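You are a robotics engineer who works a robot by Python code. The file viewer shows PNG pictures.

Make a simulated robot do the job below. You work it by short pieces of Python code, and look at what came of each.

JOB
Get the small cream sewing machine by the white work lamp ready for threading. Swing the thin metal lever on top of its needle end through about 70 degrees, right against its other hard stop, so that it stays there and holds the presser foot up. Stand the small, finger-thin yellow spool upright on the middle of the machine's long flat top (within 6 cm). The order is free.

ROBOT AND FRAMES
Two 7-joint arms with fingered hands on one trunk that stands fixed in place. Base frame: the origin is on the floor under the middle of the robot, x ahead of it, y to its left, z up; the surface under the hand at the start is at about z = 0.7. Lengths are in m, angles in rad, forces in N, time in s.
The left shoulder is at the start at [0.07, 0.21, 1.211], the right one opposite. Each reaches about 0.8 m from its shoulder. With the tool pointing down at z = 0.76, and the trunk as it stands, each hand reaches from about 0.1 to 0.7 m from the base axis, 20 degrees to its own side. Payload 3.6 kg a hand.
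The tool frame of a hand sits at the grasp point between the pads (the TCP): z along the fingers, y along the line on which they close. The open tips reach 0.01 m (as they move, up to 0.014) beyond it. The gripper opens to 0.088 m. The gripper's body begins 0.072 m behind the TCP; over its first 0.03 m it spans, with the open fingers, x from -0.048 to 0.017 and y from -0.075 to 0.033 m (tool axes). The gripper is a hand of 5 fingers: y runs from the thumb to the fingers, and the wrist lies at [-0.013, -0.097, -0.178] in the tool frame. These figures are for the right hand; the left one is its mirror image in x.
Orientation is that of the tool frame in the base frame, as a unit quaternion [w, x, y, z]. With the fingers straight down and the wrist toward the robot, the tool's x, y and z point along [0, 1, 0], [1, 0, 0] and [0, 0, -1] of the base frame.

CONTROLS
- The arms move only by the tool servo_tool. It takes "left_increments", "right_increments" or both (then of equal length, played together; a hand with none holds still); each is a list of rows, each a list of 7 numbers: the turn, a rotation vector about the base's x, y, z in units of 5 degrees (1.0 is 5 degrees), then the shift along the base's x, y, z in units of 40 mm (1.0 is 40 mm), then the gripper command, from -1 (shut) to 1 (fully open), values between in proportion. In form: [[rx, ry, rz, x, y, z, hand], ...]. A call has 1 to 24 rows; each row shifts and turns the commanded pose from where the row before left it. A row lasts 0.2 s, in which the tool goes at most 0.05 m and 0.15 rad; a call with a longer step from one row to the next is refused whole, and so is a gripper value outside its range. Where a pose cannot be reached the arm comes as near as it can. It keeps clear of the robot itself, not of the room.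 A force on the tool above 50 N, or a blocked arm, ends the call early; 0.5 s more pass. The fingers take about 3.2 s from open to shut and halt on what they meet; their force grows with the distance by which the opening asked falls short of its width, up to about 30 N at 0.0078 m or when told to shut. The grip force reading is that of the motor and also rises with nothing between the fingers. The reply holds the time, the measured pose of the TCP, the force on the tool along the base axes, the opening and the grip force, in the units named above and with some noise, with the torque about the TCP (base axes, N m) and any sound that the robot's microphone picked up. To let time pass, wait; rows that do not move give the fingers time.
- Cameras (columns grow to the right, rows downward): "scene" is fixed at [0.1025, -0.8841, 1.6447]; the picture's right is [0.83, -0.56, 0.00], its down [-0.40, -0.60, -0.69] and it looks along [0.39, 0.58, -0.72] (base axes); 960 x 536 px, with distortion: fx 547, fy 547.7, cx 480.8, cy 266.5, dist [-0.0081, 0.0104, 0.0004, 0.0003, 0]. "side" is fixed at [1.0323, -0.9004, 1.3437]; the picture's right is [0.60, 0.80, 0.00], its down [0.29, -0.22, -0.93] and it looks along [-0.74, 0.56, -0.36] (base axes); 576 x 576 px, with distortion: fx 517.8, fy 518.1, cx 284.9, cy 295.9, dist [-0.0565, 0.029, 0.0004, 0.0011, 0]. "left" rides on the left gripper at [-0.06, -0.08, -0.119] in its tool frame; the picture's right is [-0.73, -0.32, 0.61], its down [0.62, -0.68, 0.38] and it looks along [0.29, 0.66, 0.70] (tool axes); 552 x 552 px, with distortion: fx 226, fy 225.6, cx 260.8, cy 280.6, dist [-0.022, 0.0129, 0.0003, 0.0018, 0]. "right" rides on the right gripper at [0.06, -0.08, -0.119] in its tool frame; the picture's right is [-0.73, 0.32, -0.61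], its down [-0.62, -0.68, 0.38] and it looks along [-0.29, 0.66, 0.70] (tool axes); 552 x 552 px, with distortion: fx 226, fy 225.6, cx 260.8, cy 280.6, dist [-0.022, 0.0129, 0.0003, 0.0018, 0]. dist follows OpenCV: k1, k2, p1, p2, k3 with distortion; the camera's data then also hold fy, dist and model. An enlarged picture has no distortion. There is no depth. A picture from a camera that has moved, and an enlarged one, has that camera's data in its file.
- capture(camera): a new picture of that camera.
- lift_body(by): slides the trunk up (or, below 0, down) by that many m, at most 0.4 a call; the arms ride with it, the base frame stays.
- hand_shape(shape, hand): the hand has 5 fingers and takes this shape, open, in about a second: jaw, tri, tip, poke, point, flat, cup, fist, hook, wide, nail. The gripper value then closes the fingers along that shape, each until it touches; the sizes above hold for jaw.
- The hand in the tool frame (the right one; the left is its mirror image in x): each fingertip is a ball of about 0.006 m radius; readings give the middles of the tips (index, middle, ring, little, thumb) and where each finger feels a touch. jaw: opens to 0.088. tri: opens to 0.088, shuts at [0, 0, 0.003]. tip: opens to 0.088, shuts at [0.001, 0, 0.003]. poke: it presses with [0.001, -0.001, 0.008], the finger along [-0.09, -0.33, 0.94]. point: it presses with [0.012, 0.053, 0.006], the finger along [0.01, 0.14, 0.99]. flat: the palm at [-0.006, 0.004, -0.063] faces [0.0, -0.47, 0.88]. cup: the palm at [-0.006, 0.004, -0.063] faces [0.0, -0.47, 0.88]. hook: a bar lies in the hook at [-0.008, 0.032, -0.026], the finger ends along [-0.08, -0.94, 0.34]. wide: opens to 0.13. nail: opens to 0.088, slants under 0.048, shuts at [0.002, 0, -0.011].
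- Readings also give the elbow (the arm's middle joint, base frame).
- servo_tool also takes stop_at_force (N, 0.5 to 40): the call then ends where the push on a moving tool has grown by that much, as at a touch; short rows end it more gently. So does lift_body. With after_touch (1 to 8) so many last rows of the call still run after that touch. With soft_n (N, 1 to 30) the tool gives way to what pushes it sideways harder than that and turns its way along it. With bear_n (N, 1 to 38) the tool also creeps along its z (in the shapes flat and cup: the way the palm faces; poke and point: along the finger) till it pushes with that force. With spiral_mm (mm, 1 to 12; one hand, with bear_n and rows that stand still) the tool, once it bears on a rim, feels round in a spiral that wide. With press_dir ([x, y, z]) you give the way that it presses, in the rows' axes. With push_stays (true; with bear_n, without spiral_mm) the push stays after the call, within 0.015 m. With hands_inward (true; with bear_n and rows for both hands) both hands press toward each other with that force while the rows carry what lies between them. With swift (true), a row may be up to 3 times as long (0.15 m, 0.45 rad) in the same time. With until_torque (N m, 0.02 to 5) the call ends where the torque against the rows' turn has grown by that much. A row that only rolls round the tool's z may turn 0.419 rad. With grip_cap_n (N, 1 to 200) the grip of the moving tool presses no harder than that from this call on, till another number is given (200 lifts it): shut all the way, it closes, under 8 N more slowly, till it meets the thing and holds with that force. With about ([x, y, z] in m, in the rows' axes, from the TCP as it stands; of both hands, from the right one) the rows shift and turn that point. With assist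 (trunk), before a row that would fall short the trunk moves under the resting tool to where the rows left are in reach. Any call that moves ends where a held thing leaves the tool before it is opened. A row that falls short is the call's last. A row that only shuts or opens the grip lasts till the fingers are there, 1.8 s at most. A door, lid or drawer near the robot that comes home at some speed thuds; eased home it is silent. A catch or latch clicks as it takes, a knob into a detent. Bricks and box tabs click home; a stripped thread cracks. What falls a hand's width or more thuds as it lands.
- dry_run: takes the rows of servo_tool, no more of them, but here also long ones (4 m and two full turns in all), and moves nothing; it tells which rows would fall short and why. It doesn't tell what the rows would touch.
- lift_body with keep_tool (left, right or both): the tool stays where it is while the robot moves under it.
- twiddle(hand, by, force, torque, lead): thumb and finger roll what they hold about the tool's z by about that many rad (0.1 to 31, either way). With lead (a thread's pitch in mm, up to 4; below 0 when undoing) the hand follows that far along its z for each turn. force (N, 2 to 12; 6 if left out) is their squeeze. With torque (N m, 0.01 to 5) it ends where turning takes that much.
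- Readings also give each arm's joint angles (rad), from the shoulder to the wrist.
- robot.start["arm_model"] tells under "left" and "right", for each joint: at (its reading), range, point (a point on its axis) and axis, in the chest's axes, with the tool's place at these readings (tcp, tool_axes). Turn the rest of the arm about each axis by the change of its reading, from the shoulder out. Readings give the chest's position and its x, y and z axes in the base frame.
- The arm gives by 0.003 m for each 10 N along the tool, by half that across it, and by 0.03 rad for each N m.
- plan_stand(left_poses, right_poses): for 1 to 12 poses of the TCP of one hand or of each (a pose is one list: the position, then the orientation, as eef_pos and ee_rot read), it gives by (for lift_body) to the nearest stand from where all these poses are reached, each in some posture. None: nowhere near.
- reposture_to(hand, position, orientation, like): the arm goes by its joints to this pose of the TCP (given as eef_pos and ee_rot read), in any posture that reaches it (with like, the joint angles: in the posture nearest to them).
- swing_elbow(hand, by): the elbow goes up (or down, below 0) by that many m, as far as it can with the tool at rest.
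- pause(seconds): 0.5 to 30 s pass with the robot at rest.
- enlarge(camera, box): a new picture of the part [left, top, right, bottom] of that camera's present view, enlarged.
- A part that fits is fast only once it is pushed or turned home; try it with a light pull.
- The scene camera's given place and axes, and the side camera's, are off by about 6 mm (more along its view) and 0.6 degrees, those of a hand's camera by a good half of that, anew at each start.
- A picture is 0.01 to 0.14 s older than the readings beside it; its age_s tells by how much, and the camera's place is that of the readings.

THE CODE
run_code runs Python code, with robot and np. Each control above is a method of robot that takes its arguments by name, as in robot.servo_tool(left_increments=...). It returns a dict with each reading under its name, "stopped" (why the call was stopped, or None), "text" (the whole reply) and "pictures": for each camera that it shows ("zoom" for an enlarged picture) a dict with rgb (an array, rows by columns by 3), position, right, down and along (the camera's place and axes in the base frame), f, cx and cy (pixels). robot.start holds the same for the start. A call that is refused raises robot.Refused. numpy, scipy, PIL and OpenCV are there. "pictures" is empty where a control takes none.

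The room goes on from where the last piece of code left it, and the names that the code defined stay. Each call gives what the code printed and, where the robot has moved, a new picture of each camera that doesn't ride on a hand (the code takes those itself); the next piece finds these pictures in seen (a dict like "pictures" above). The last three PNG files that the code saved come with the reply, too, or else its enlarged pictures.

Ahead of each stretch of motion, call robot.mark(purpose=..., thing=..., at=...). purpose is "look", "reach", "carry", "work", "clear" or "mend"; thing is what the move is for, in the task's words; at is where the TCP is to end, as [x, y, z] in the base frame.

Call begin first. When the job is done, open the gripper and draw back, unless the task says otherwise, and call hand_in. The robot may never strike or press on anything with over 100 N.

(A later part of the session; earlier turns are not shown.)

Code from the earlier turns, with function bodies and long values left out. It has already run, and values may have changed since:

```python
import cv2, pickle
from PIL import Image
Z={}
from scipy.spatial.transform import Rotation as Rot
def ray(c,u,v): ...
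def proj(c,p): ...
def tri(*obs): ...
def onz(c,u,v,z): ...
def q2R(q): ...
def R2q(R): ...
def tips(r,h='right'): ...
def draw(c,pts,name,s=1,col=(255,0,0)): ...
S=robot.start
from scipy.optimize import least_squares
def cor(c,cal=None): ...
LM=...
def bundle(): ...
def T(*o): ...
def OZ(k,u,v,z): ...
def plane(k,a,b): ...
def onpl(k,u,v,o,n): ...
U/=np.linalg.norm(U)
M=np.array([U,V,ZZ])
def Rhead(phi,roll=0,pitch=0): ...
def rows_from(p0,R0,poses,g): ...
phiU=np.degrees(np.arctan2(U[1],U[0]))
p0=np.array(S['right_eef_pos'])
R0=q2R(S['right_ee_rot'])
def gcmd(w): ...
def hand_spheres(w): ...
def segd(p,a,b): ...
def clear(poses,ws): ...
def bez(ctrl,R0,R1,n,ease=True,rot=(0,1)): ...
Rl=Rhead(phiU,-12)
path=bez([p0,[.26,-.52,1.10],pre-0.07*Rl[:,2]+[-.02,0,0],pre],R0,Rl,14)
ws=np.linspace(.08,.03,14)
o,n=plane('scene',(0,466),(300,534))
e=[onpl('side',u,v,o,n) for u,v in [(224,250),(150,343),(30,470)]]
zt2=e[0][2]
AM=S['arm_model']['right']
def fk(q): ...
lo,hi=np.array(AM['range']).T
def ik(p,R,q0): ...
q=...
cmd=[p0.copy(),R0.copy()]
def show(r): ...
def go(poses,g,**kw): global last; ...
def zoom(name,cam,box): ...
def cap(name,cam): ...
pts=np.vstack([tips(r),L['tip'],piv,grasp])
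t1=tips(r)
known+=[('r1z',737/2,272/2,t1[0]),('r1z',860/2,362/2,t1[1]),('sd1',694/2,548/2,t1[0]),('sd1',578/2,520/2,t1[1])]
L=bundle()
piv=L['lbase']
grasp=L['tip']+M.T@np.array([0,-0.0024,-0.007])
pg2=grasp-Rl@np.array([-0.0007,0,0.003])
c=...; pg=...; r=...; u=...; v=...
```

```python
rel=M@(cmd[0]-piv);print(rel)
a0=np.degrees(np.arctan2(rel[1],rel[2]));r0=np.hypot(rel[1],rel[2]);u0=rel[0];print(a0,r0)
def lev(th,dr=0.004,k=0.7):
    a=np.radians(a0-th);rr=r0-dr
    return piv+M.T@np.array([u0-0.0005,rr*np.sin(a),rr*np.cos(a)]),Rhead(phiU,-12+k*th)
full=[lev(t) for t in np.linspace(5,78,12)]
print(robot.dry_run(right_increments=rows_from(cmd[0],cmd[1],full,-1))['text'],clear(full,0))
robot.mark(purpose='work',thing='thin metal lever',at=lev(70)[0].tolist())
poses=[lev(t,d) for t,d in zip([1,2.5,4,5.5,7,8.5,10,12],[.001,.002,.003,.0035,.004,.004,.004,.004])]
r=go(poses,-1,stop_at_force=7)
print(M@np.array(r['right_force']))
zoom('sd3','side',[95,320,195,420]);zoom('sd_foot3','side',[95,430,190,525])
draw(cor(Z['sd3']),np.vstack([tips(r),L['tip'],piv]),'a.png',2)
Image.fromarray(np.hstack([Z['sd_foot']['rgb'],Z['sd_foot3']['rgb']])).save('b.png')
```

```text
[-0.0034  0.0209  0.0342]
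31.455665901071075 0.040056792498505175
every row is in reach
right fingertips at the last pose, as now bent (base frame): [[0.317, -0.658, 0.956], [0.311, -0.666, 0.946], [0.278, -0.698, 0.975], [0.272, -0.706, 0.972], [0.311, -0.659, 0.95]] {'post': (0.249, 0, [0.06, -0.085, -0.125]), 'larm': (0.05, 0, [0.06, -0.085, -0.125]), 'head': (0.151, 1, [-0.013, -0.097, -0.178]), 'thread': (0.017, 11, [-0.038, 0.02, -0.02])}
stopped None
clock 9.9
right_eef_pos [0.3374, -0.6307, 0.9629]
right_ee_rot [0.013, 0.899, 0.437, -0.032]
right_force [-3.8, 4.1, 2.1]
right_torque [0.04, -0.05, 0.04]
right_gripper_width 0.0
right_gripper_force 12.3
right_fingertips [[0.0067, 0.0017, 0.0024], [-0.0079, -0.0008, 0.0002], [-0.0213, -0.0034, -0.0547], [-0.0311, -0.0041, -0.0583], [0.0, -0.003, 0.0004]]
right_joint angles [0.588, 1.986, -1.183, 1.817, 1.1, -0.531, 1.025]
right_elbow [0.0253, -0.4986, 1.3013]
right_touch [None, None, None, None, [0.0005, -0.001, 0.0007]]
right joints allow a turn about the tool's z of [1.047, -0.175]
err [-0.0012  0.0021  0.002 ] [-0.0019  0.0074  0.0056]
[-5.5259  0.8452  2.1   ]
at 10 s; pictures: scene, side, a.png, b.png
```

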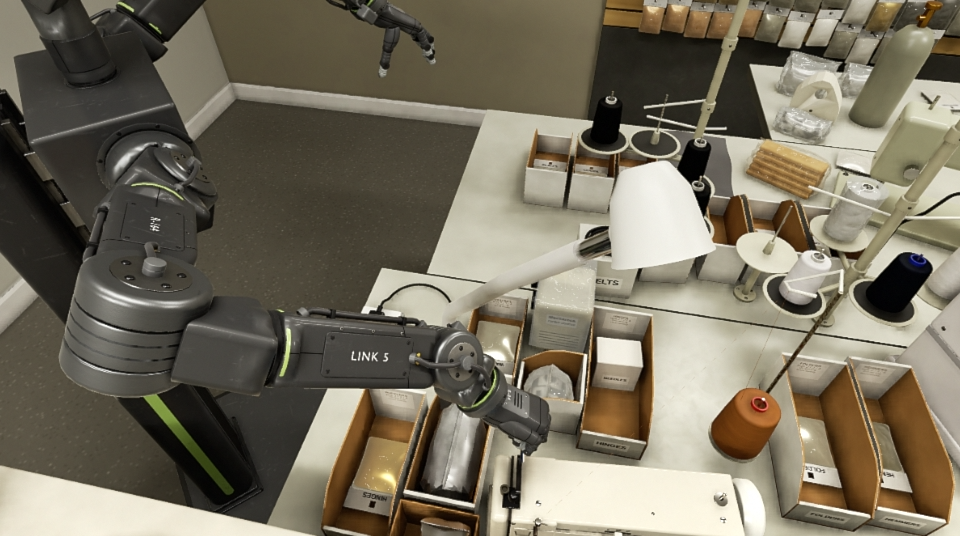

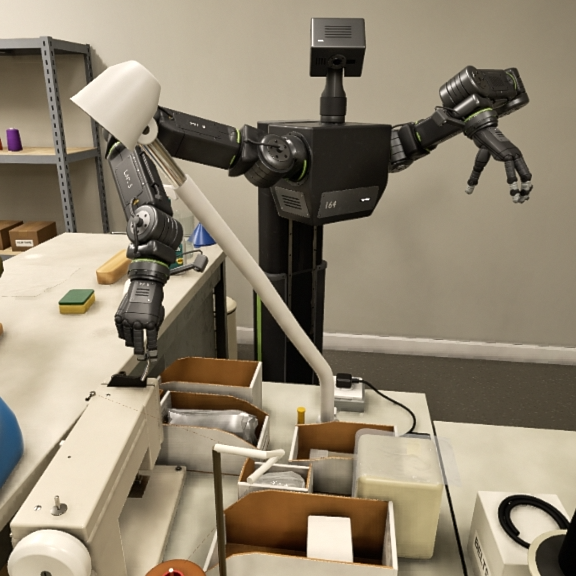

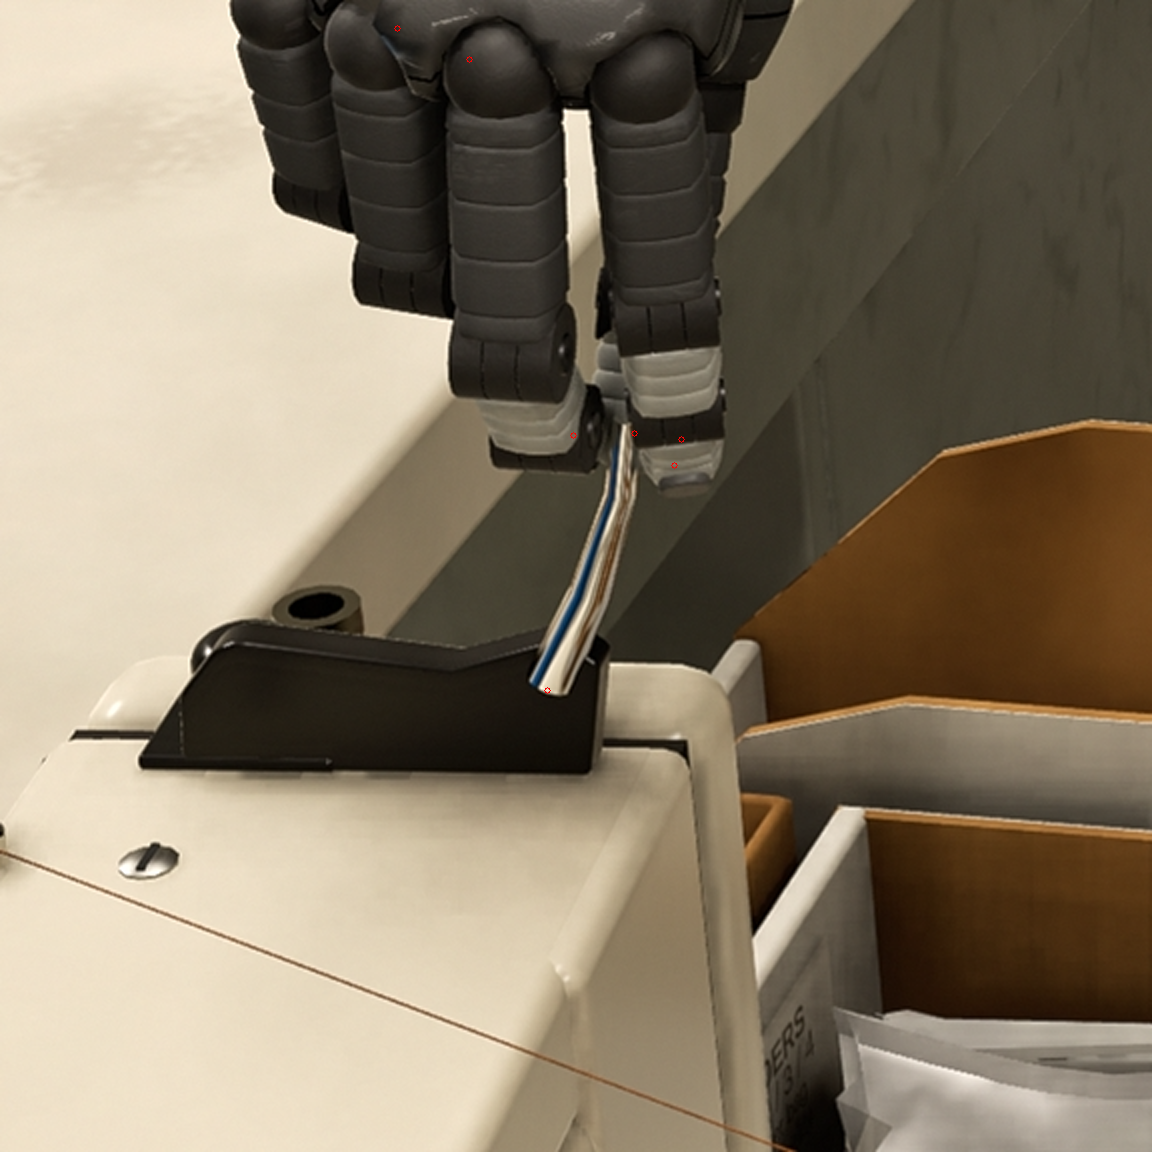

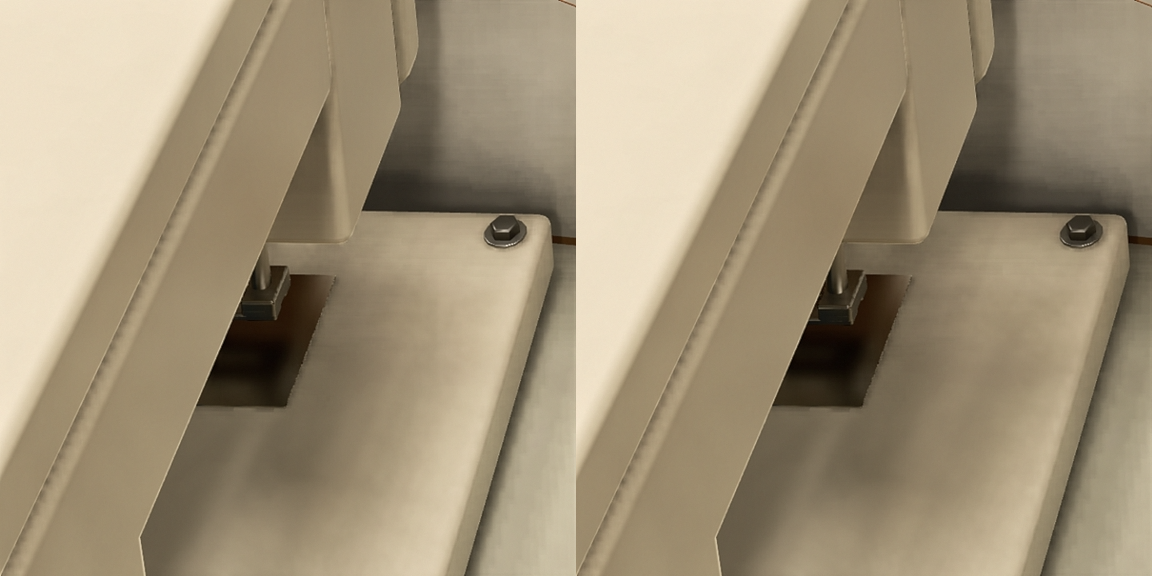

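```python
def crop(k,b,s): 
    return cv2.resize(Z[k]['rgb'][b[1]:b[3],b[0]:b[2]],None,fx=s,fy=s,interpolation=cv2.INTER_CUBIC)
def gam(im,g=.55): return (255*(im/255.)**g).astype(np.uint8)
b=[190,225,345,415]
Image.fromarray(gam(np.hstack([crop('sd_foot',b,5),crop('sd_foot3',b,5)]))).save('a.png')
def levang(k,u,v):
    d=M@(onpl(k,u,v,L['tip'],U)-piv);return d,np.degrees(np.arctan2(d[1],d[2]))
print(levang('sd_lever',426,134),levang('sd3',625/2,420/2))
c=cap('r3','right');Image.fromarray(cv2.resize(c['rgb'],None,fx=2,fy=2,interpolation=cv2.INTER_CUBIC)).save('b.png')
# presser bar is under the bracket
for k,u,v in [('sd_foot',262,289),('sd_foot3',262,293),('sd_foot',258,320)]:
    for du in [-.02,-.01,0,.01]: 
        p=onpl(k,u,v,piv+du*U,U);print(k,du,p,M@(p-piv))
print('bolt',T(('sd_foot',505,224),('r1',187/2,732/2)))
print('head bottom',T(('sd_foot',347,240),('r1',277/2,712/2)))
```

```text
(array([-0.0032,  0.021 ,  0.0379]), np.float64(29.016824025002748)) (array([-0.0032,  0.0137,  0.0407]), np.float64(18.641413584346907))
sd_foot -0.02 [ 0.297  -0.6593  0.7148] [-0.02   -0.0346 -0.2121]
sd_foot -0.01 [ 0.3072 -0.6626  0.7234] [-0.01   -0.0308 -0.2034]
sd_foot 0 [ 0.3173 -0.6659  0.7321] [-0.     -0.0271 -0.1948]
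sd_foot 0.01 [ 0.3275 -0.6692  0.7408] [ 0.01   -0.0234 -0.1861]
sd_foot3 -0.02 [ 0.2969 -0.6594  0.7133] [-0.02   -0.0347 -0.2136]
sd_foot3 -0.01 [ 0.3071 -0.6627  0.722 ] [-0.01   -0.031  -0.2049]
sd_foot3 0 [ 0.3172 -0.666   0.7307] [-0.     -0.0272 -0.1962]
sd_foot3 0.01 [ 0.3274 -0.6693  0.7393] [ 0.01   -0.0235 -0.1875]
sd_foot -0.02 [ 0.2956 -0.6611  0.7031] [-0.02   -0.0369 -0.2237]
sd_foot -0.01 [ 0.3057 -0.6644  0.712 ] [-0.01   -0.0331 -0.2149]
sd_foot 0 [ 0.3159 -0.6677  0.7208] [-0.     -0.0294 -0.2061]
sd_foot 0.01 [ 0.3261 -0.6709  0.7296] [ 0.01   -0.0256 -0.1972]
bolt (array([ 0.3294, -0.5951,  0.7284]), array([0.0004, 0.0004]))
head bottom (array([ 0.334 , -0.6435,  0.7492]), array([0.0017, 0.0017]))
at 10 s; pictures: a.png, b.png
```

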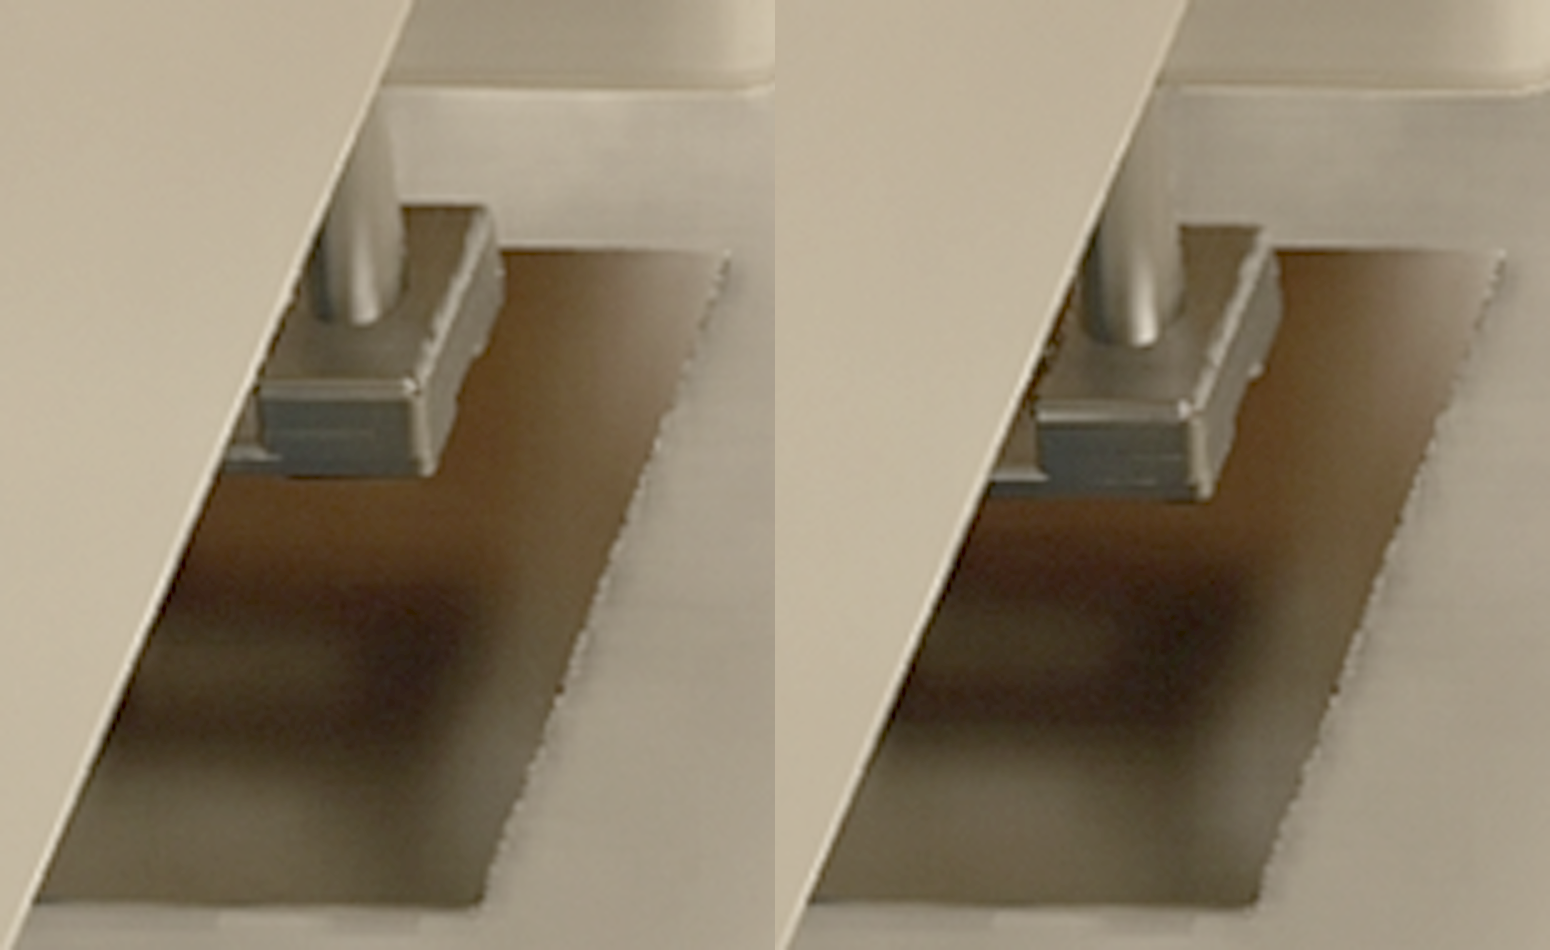

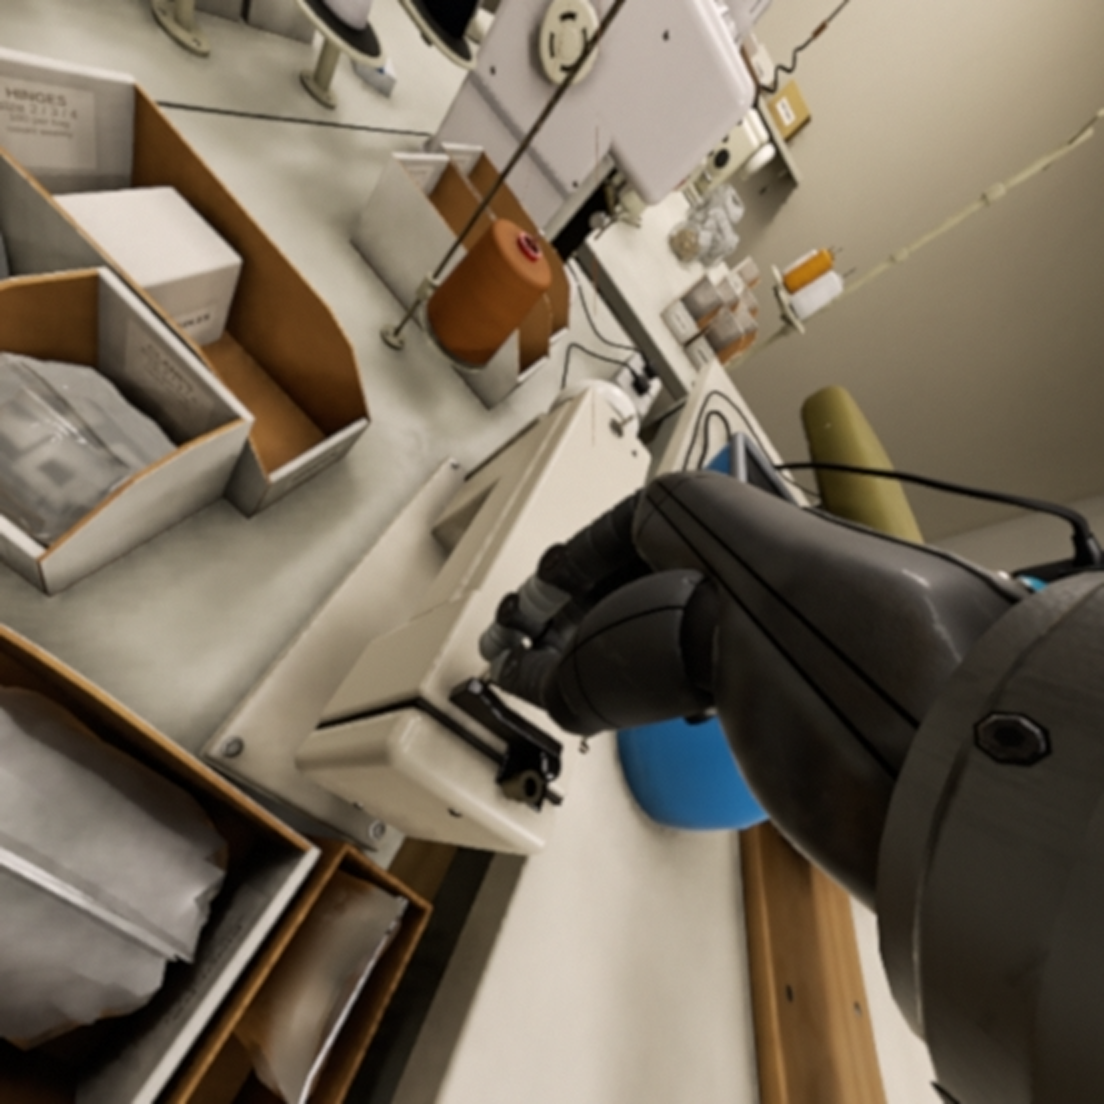

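```python
r=robot.pause(seconds=2.0)
print(r['text'])
def ft(F,ang):
    f=M@np.array(F);a=np.radians(ang);return dict(u=f[0],tang_back=f[1]*np.cos(a)-f[2]*np.sin(a),rad=f[1]*np.sin(a)+f[2]*np.cos(a))
print(ft(r.get('right_mean force',r['right_force']),20), M@np.array(r['right_torque']))
```

```text
clock: 11.9
left_eef_pos: [0.5182, -0.0217, 1.1847]
left_ee_rot: [-0.001, 0.707, 0.707, 0.0]
left_force: [0.8, -0.3, 0.4]
left_mean force: [0.0, 0.02, -0.23]
left_torque: [-0.02, -0.01, 0.0]
left_gripper_width: 0.0876
left_gripper_force: 0.1
left_shape: jaw
left_fingertips: [[-0.0048, 0.0485, 0.0018], [0.0099, 0.0495, 0.0032], [0.023, 0.0496, -0.0004], [0.0357, 0.0474, -0.016], [0.0001, -0.0502, 0.0016]]
left_joint angles: [2.1, 0.295, -1.716, 1.698, -1.703, 1.41, -1.719]
left_elbow: [0.3319, 0.2712, 1.3567]
right_eef_pos: [0.3373, -0.6307, 0.9629]
right_ee_rot: [0.013, 0.899, 0.437, -0.032]
right_force: [-3.0, 3.8, 0.4]
right_mean force: [-3.93, 4.67, 1.49]
right_torque: [0.01, 0.01, -0.01]
right_gripper_width: 0.0
right_gripper_force: 12.7
right_shape: tri
right_fingertips: [[0.0067, 0.0017, 0.0024], [-0.0079, -0.0008, 0.0002], [-0.0213, -0.0034, -0.0547], [-0.0311, -0.0041, -0.0583], [0.0, -0.003, 0.0004]]
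right_touch: [-, -, -, -, [0.0003, -0.0008, 0.0019]]
right_joint angles: [0.588, 1.988, -1.185, 1.817, 1.101, -0.531, 1.023]
right_elbow: [0.0253, -0.4986, 1.3013]
trunk travel left (down, up): [-0.747, 0.193]
chest position: [0.0008, -0.001, 1.2113]
chest axes: [[1.0, 0.0, -0.001], [0.0, 1.0, 0.0006], [0.001, -0.0006, 1.0]]
{'u': np.float64(-5.982334376118132), 'tang_back': np.float64(0.6279520085883588), 'rad': np.float64(1.8141807206629463)} [ 0.0016  0.0141 -0.01  ]
at 12 s; pictures: scene, side
```

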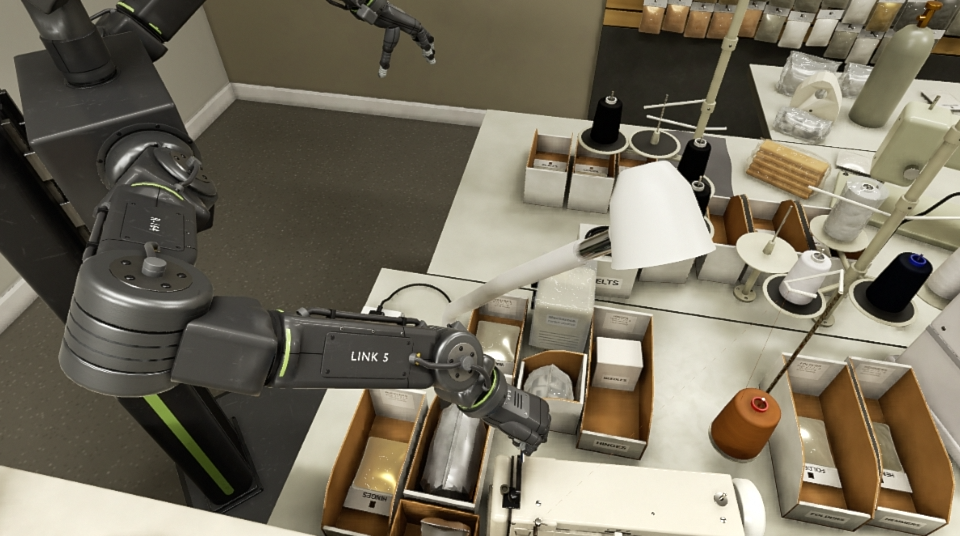

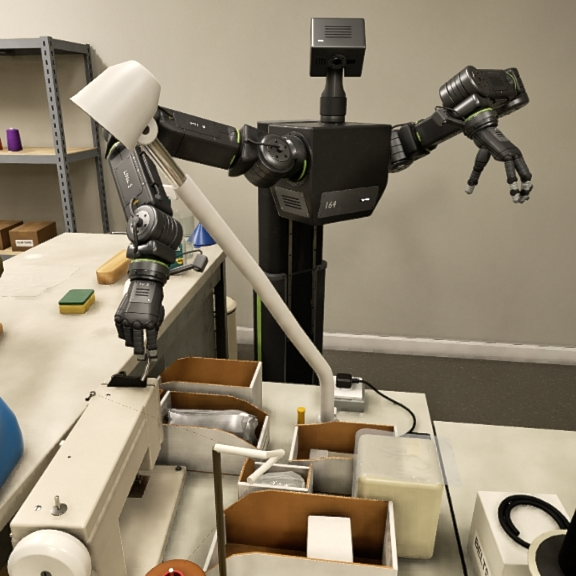

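```python
def levb(th,roll,dr=0.004,pitch=0,yaw=0,du=-0.0005):
    a=np.radians(a0+th);rr=r0-dr
    Rm=Rot.from_rotvec(U*np.radians(roll)).as_matrix()@Rhead(phiU+yaw,0,pitch)
    return piv+M.T@np.array([u0+du,rr*np.sin(a),rr*np.cos(a)]),Rm
for th,roll,pitch,yaw in [(20,-20,0,0),(70,-30,0,0),(70,-40,0,0),(70,-40,15,0),(70,-45,25,0),(70,-50,35,0),(70,-40,15,15)]:
    print(th,roll,pitch,yaw,clear([levb(th,roll,pitch=pitch,yaw=yaw)],0)['larm'])
ths=np.linspace(-9,18,10);poses=[levb(t,ro) for t,ro in zip(ths,np.linspace(-5,-18,10))]
print(clear(poses,0))
robot.mark(purpose='work',thing='thin metal lever',at=levb(70,-30)[0].tolist())
r=go(poses+[poses[-1]]*3,-1,stop_at_force=4)
print(ft(r.get('right_mean force',r['right_force']),47))
zoom('sd4','side',[95,320,195,420]);zoom('sd_foot4','side',[95,430,190,525])
draw(cor(Z['sd4']),np.vstack([tips(r),L['tip'],piv]),'a.png',2)
Image.fromarray(gam(np.hstack([crop(k,b,3) for k in ['sd_foot','sd_foot3','sd_foot4']]))).save('b.png')
```

```text
20 -20 0 0 (0.028, 0, [0.06, -0.085, -0.125])
70 -30 0 0 (0.02, 0, [-0.013, -0.097, -0.178])
70 -40 0 0 (0.002, 0, [-0.013, -0.097, -0.178])
70 -40 15 0 (0.047, 0, [-0.013, -0.087, -0.164])
70 -45 25 0 (0.068, 0, [-0.013, -0.076, -0.15])
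70 -50 35 0 (0.09, 0, [-0.013, -0.066, -0.136])
70 -40 15 15 (0.058, 0, [-0.013, -0.087, -0.164])
{'post': (0.212, 9, [0.06, -0.085, -0.125]), 'larm': (0.03, 9, [0.06, -0.085, -0.125]), 'head': (0.152, 0, [-0.013, -0.097, -0.178]), 'thread': (0.061, 0, [-0.037, 0.013, -0.012])}
stopped stopped in row 8 (right hand): the force on the tool changed by as much as was asked; the commanded pose now lies on the row's line, as far along as the tool got
clock 13.9
right_eef_pos [0.3415, -0.6248, 0.9579]
right_ee_rot [0.045, 0.895, 0.434, -0.093]
right_force [-3.7, 1.2, -0.3]
right_torque [-0.01, 0.0, 0.01]
right_gripper_width 0.0
right_gripper_force 12.4
right_fingertips [[0.0067, 0.0017, 0.0024], [-0.0081, -0.0008, 0.0005], [-0.0213, -0.0034, -0.0547], [-0.0311, -0.0041, -0.0583], [0.0, -0.003, 0.0004]]
right_joint angles [0.581, 1.939, -1.136, 1.874, 0.911, -0.717, 1.131]
right_elbow [0.0313, -0.5073, 1.289]
right joints allow a turn about the tool's z of [0.698, -0.349]
heard click
stopped in row 8 (right hand) the force on the tool changed by as much as was asked; the commanded pose now lies on the row's line, as far along as the tool got
err [-0.0067 -0.004   0.0076] [ 0.0841 -0.0664  0.0038]
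{'u': np.float64(-3.6431852465898107), 'tang_back': np.float64(-0.7100156043905573), 'rad': np.float64(-1.2012822734695847)}
at 14 s; pictures: scene, side, a.png, b.png
```

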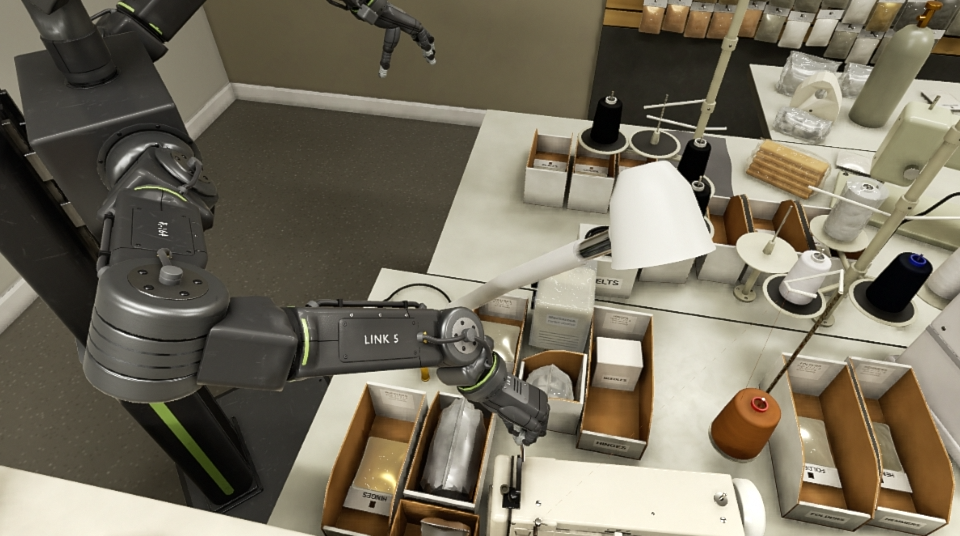

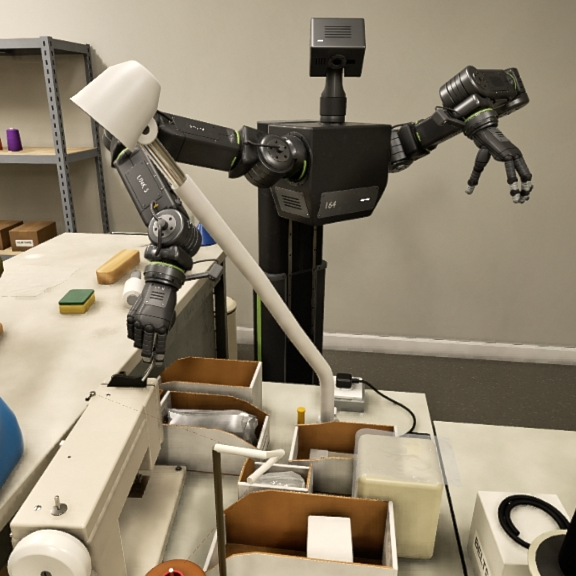

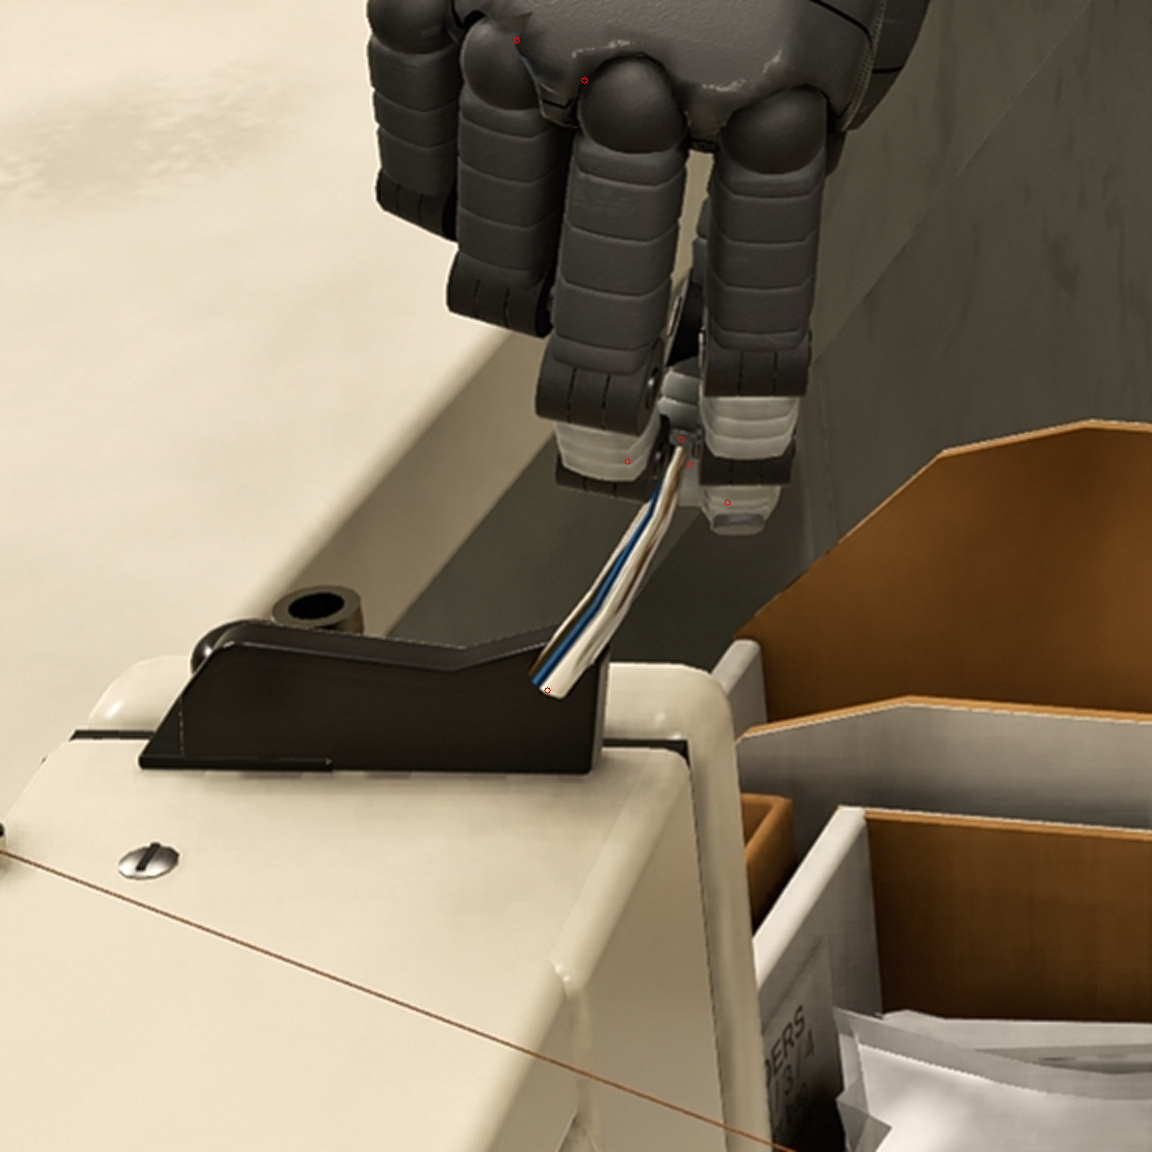

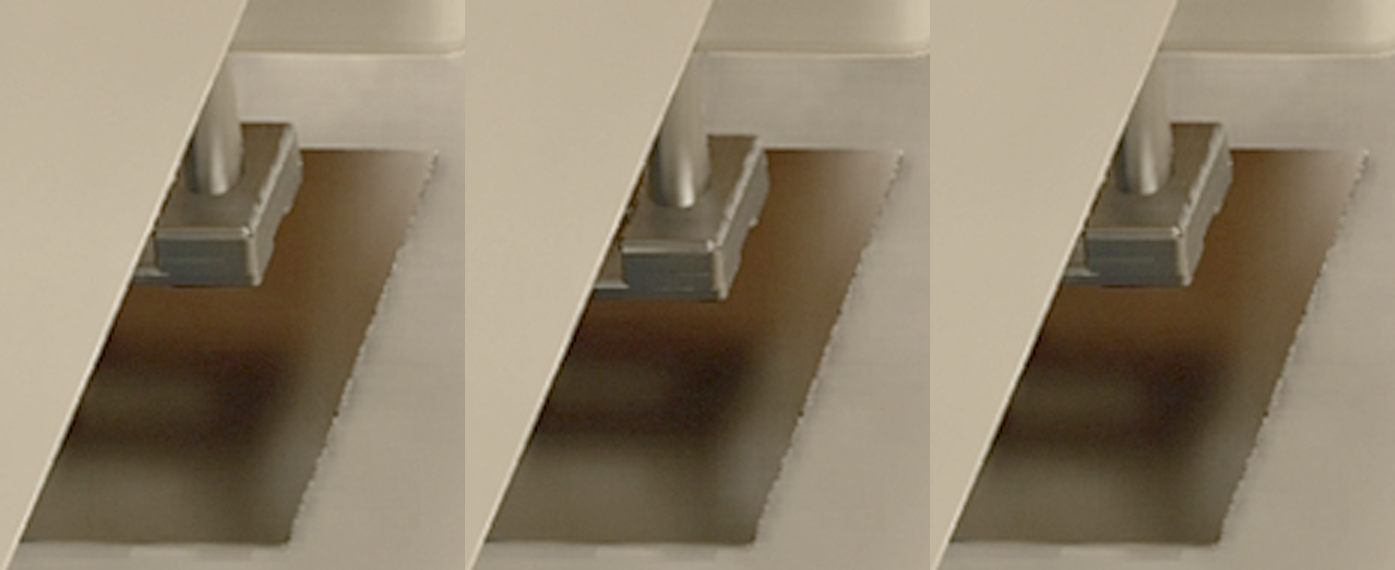

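```python
robot.mark(purpose='work',thing='thin metal lever',at=lev(70)[0].tolist())
poses=[lev(t) for t in np.linspace(2,56,13)]
r=go(poses,-1,stop_at_force=7)
print(ft(r['right_force'],31-56))
zoom('sd5','side',[85,320,185,420]);zoom('sd_foot5','side',[95,430,190,525])
draw(cor(Z['sd5']),np.vstack([tips(r),L['tip'],piv]),'a.png',2)
Image.fromarray(gam(np.hstack([crop(k,b,3) for k in ['sd_foot','sd_foot3','sd_foot5']]))).save('b.png')
```

```text
stopped None
clock 17.1
right_eef_pos [0.3201, -0.6536, 0.9607]
right_ee_rot [-0.103, 0.877, 0.421, 0.21]
right_force [-6.6, 4.1, 2.0]
right_torque [0.05, -0.01, 0.01]
right_gripper_width 0.0
right_gripper_force 12.5
right_fingertips [[0.0067, 0.0017, 0.0024], [-0.0083, -0.0027, -0.0003], [-0.0213, -0.0034, -0.0547], [-0.0311, -0.0041, -0.0583], [0.0001, -0.0038, 0.0033]]
right_joint angles [1.285, 1.984, -1.763, 1.492, 2.381, -0.483, -0.183]
right_elbow [-0.0242, -0.5054, 1.2333]
right_touch [None, None, None, None, [0.0001, -0.0006, 0.0026]]
right joints allow a turn about the tool's z of [2.269, -1.047]
err [-0.0017  0.0004  0.001 ] [ 0.0002  0.0048 -0.0032]
{'u': np.float64(-7.717864842708428), 'tang_back': np.float64(0.03230204645998713), 'rad': np.float64(2.191693146286613)}
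at 17 s; pictures: scene, side, a.png, b.png
```

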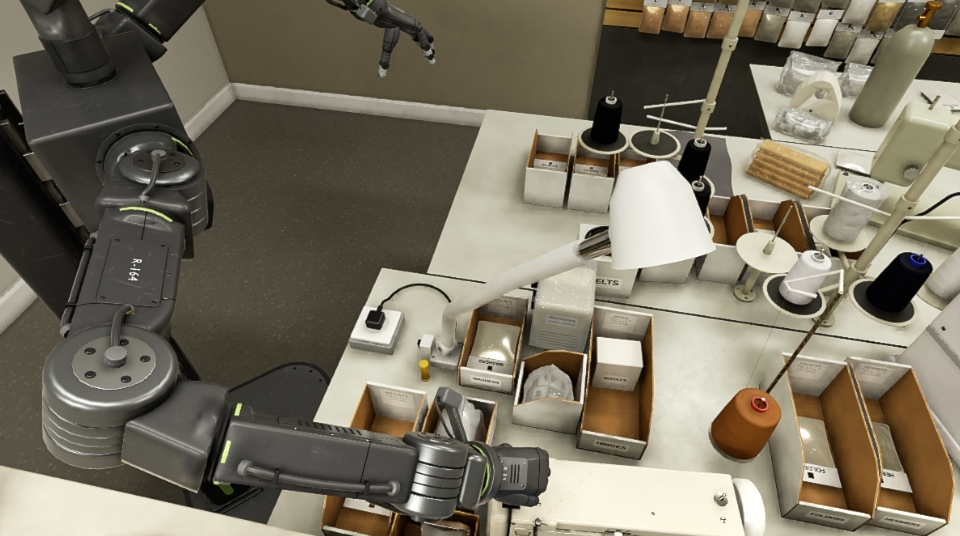

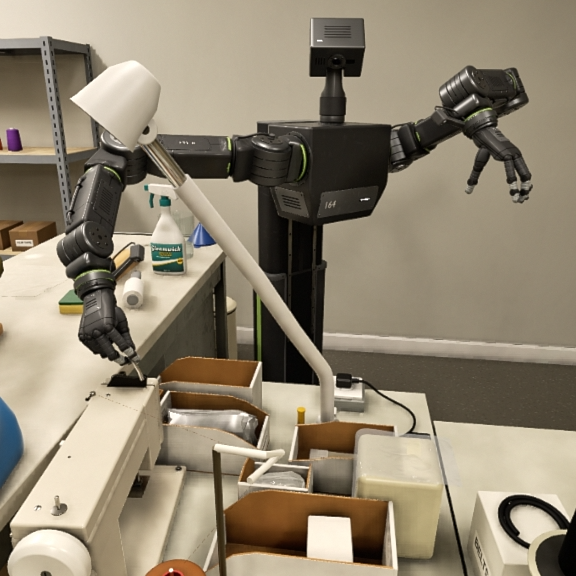

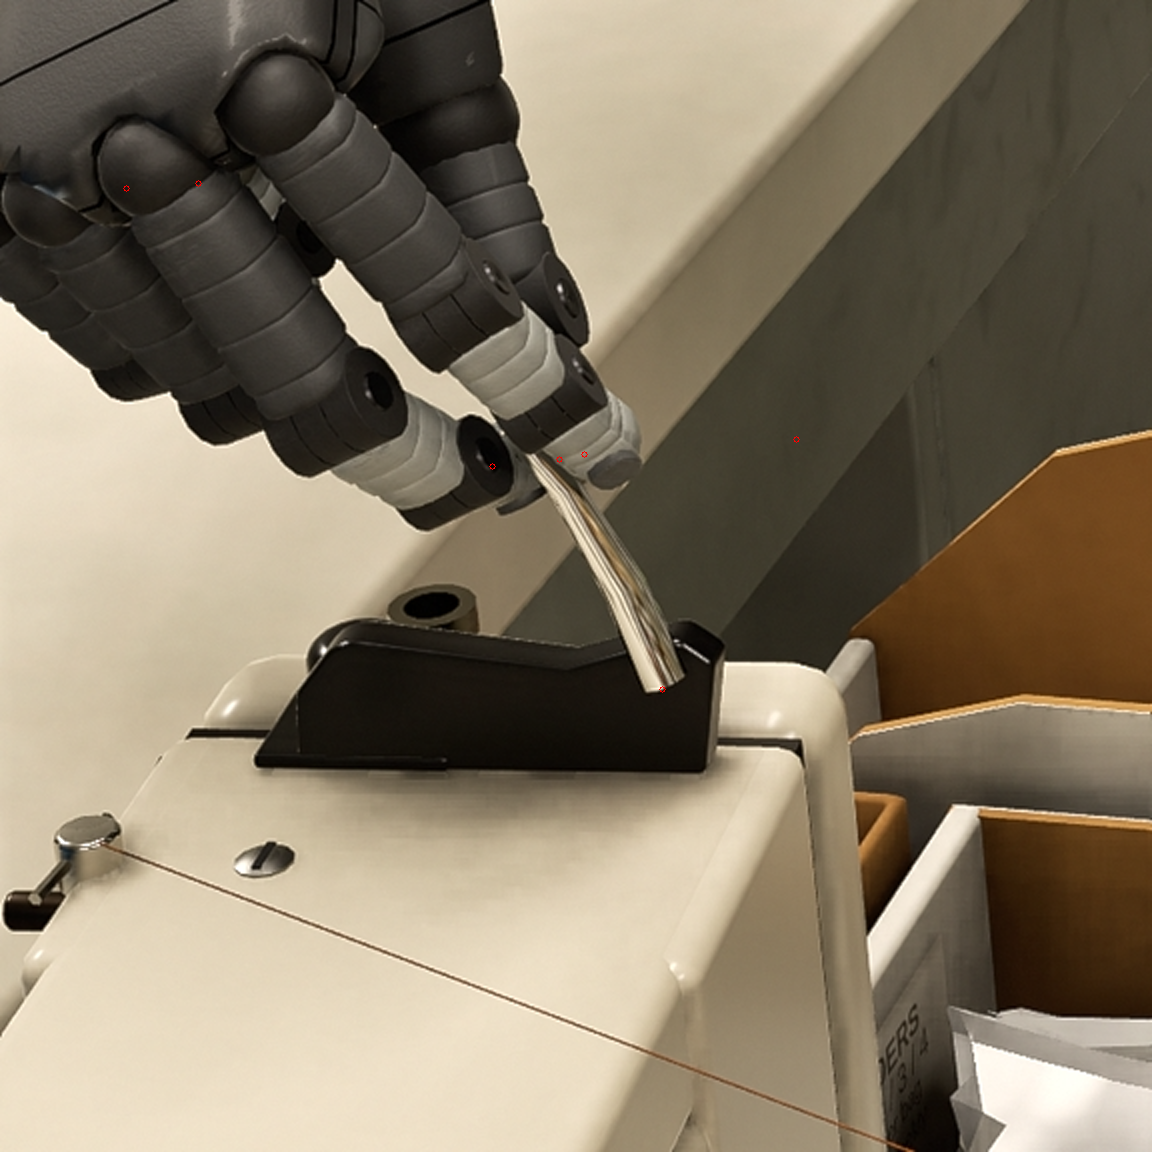

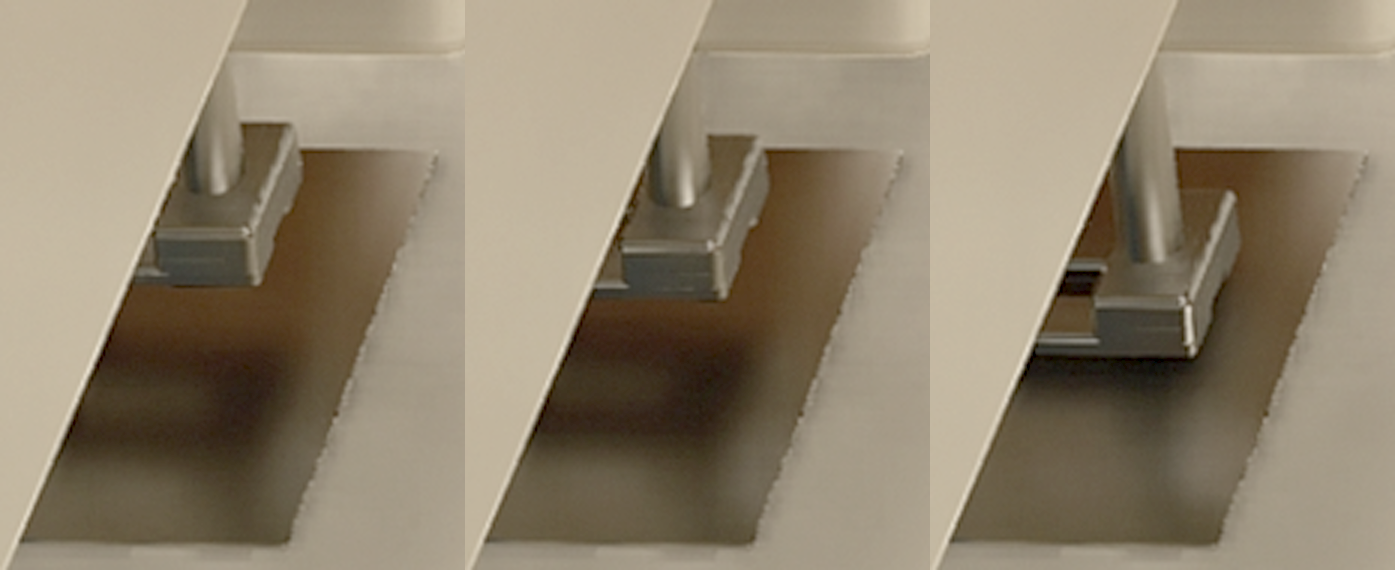

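```python
robot.mark(purpose='work',thing='thin metal lever',at=lev(70)[0].tolist())
poses=[lev(t,0.0035) for t in [59,62,64.5,67,69,71,72.5,74,75.5,77,78.5]]
r=go(poses,-1,stop_at_force=4.5)
rel=M@(np.array(r['right_eef_pos'])-piv);ang=np.degrees(np.arctan2(rel[1],rel[2]));print(rel,a0-ang)
print(ft(r['right_force'],ang))
zoom('sd6','side',[85,320,185,420]);zoom('sd_foot6','side',[95,430,190,525])
def levpts(th):
    pts=np.array([[0,0,0],[-.001,.008,.0108],[-.003,.0172,.0265],[-.0032,.021,.038]])@M
    return piv+Rot.from_rotvec(U*np.radians(th)).apply(pts)
draw(cor(Z['sd6']),levpts(69),'a.png',2)
Image.fromarray(gam(np.hstack([crop(k,b,3) for k in ['sd_foot','sd_foot5','sd_foot6']]))).save('b.png')
```

```text
stopped stopped in row 11 (right hand): the force on the tool changed by as much as was asked; the commanded pose now lies on the row's line, as far along as the tool got
clock 19.8
right_eef_pos [0.3147, -0.6597, 0.9553]
right_ee_rot [-0.154, 0.841, 0.409, 0.319]
right_force [-5.2, 4.6, 2.8]
right_torque [0.02, -0.02, 0.0]
right_gripper_width 0.0
right_gripper_force 12.1
right_fingertips [[0.0069, -0.0001, 0.0013], [-0.0083, -0.0027, -0.0003], [-0.0213, -0.0034, -0.0547], [-0.0311, -0.0041, -0.0583], [0.0001, -0.0038, 0.0033]]
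right_joint angles [1.82, 2.012, -2.101, 1.274, 2.52, -0.74, -0.365]
right_elbow [-0.0331, -0.4981, 1.1715]
right joints allow a turn about the tool's z of [1.745, -0.698]
heard click
stopped in row 11 (right hand) the force on the tool changed by as much as was asked; the commanded pose now lies on the row's line, as far along as the tool got
err [0.0002 0.0035 0.0035] [-0.0212  0.0143  0.0053]
[-0.0059 -0.0239  0.0284] 71.48691717953446
{'u': np.float64(-6.93299150003103), 'tang_back': np.float64(2.0808764598583513), 'rad': np.float64(1.9088169161302158)}
at 20 s; pictures: scene, side, a.png, b.png
```

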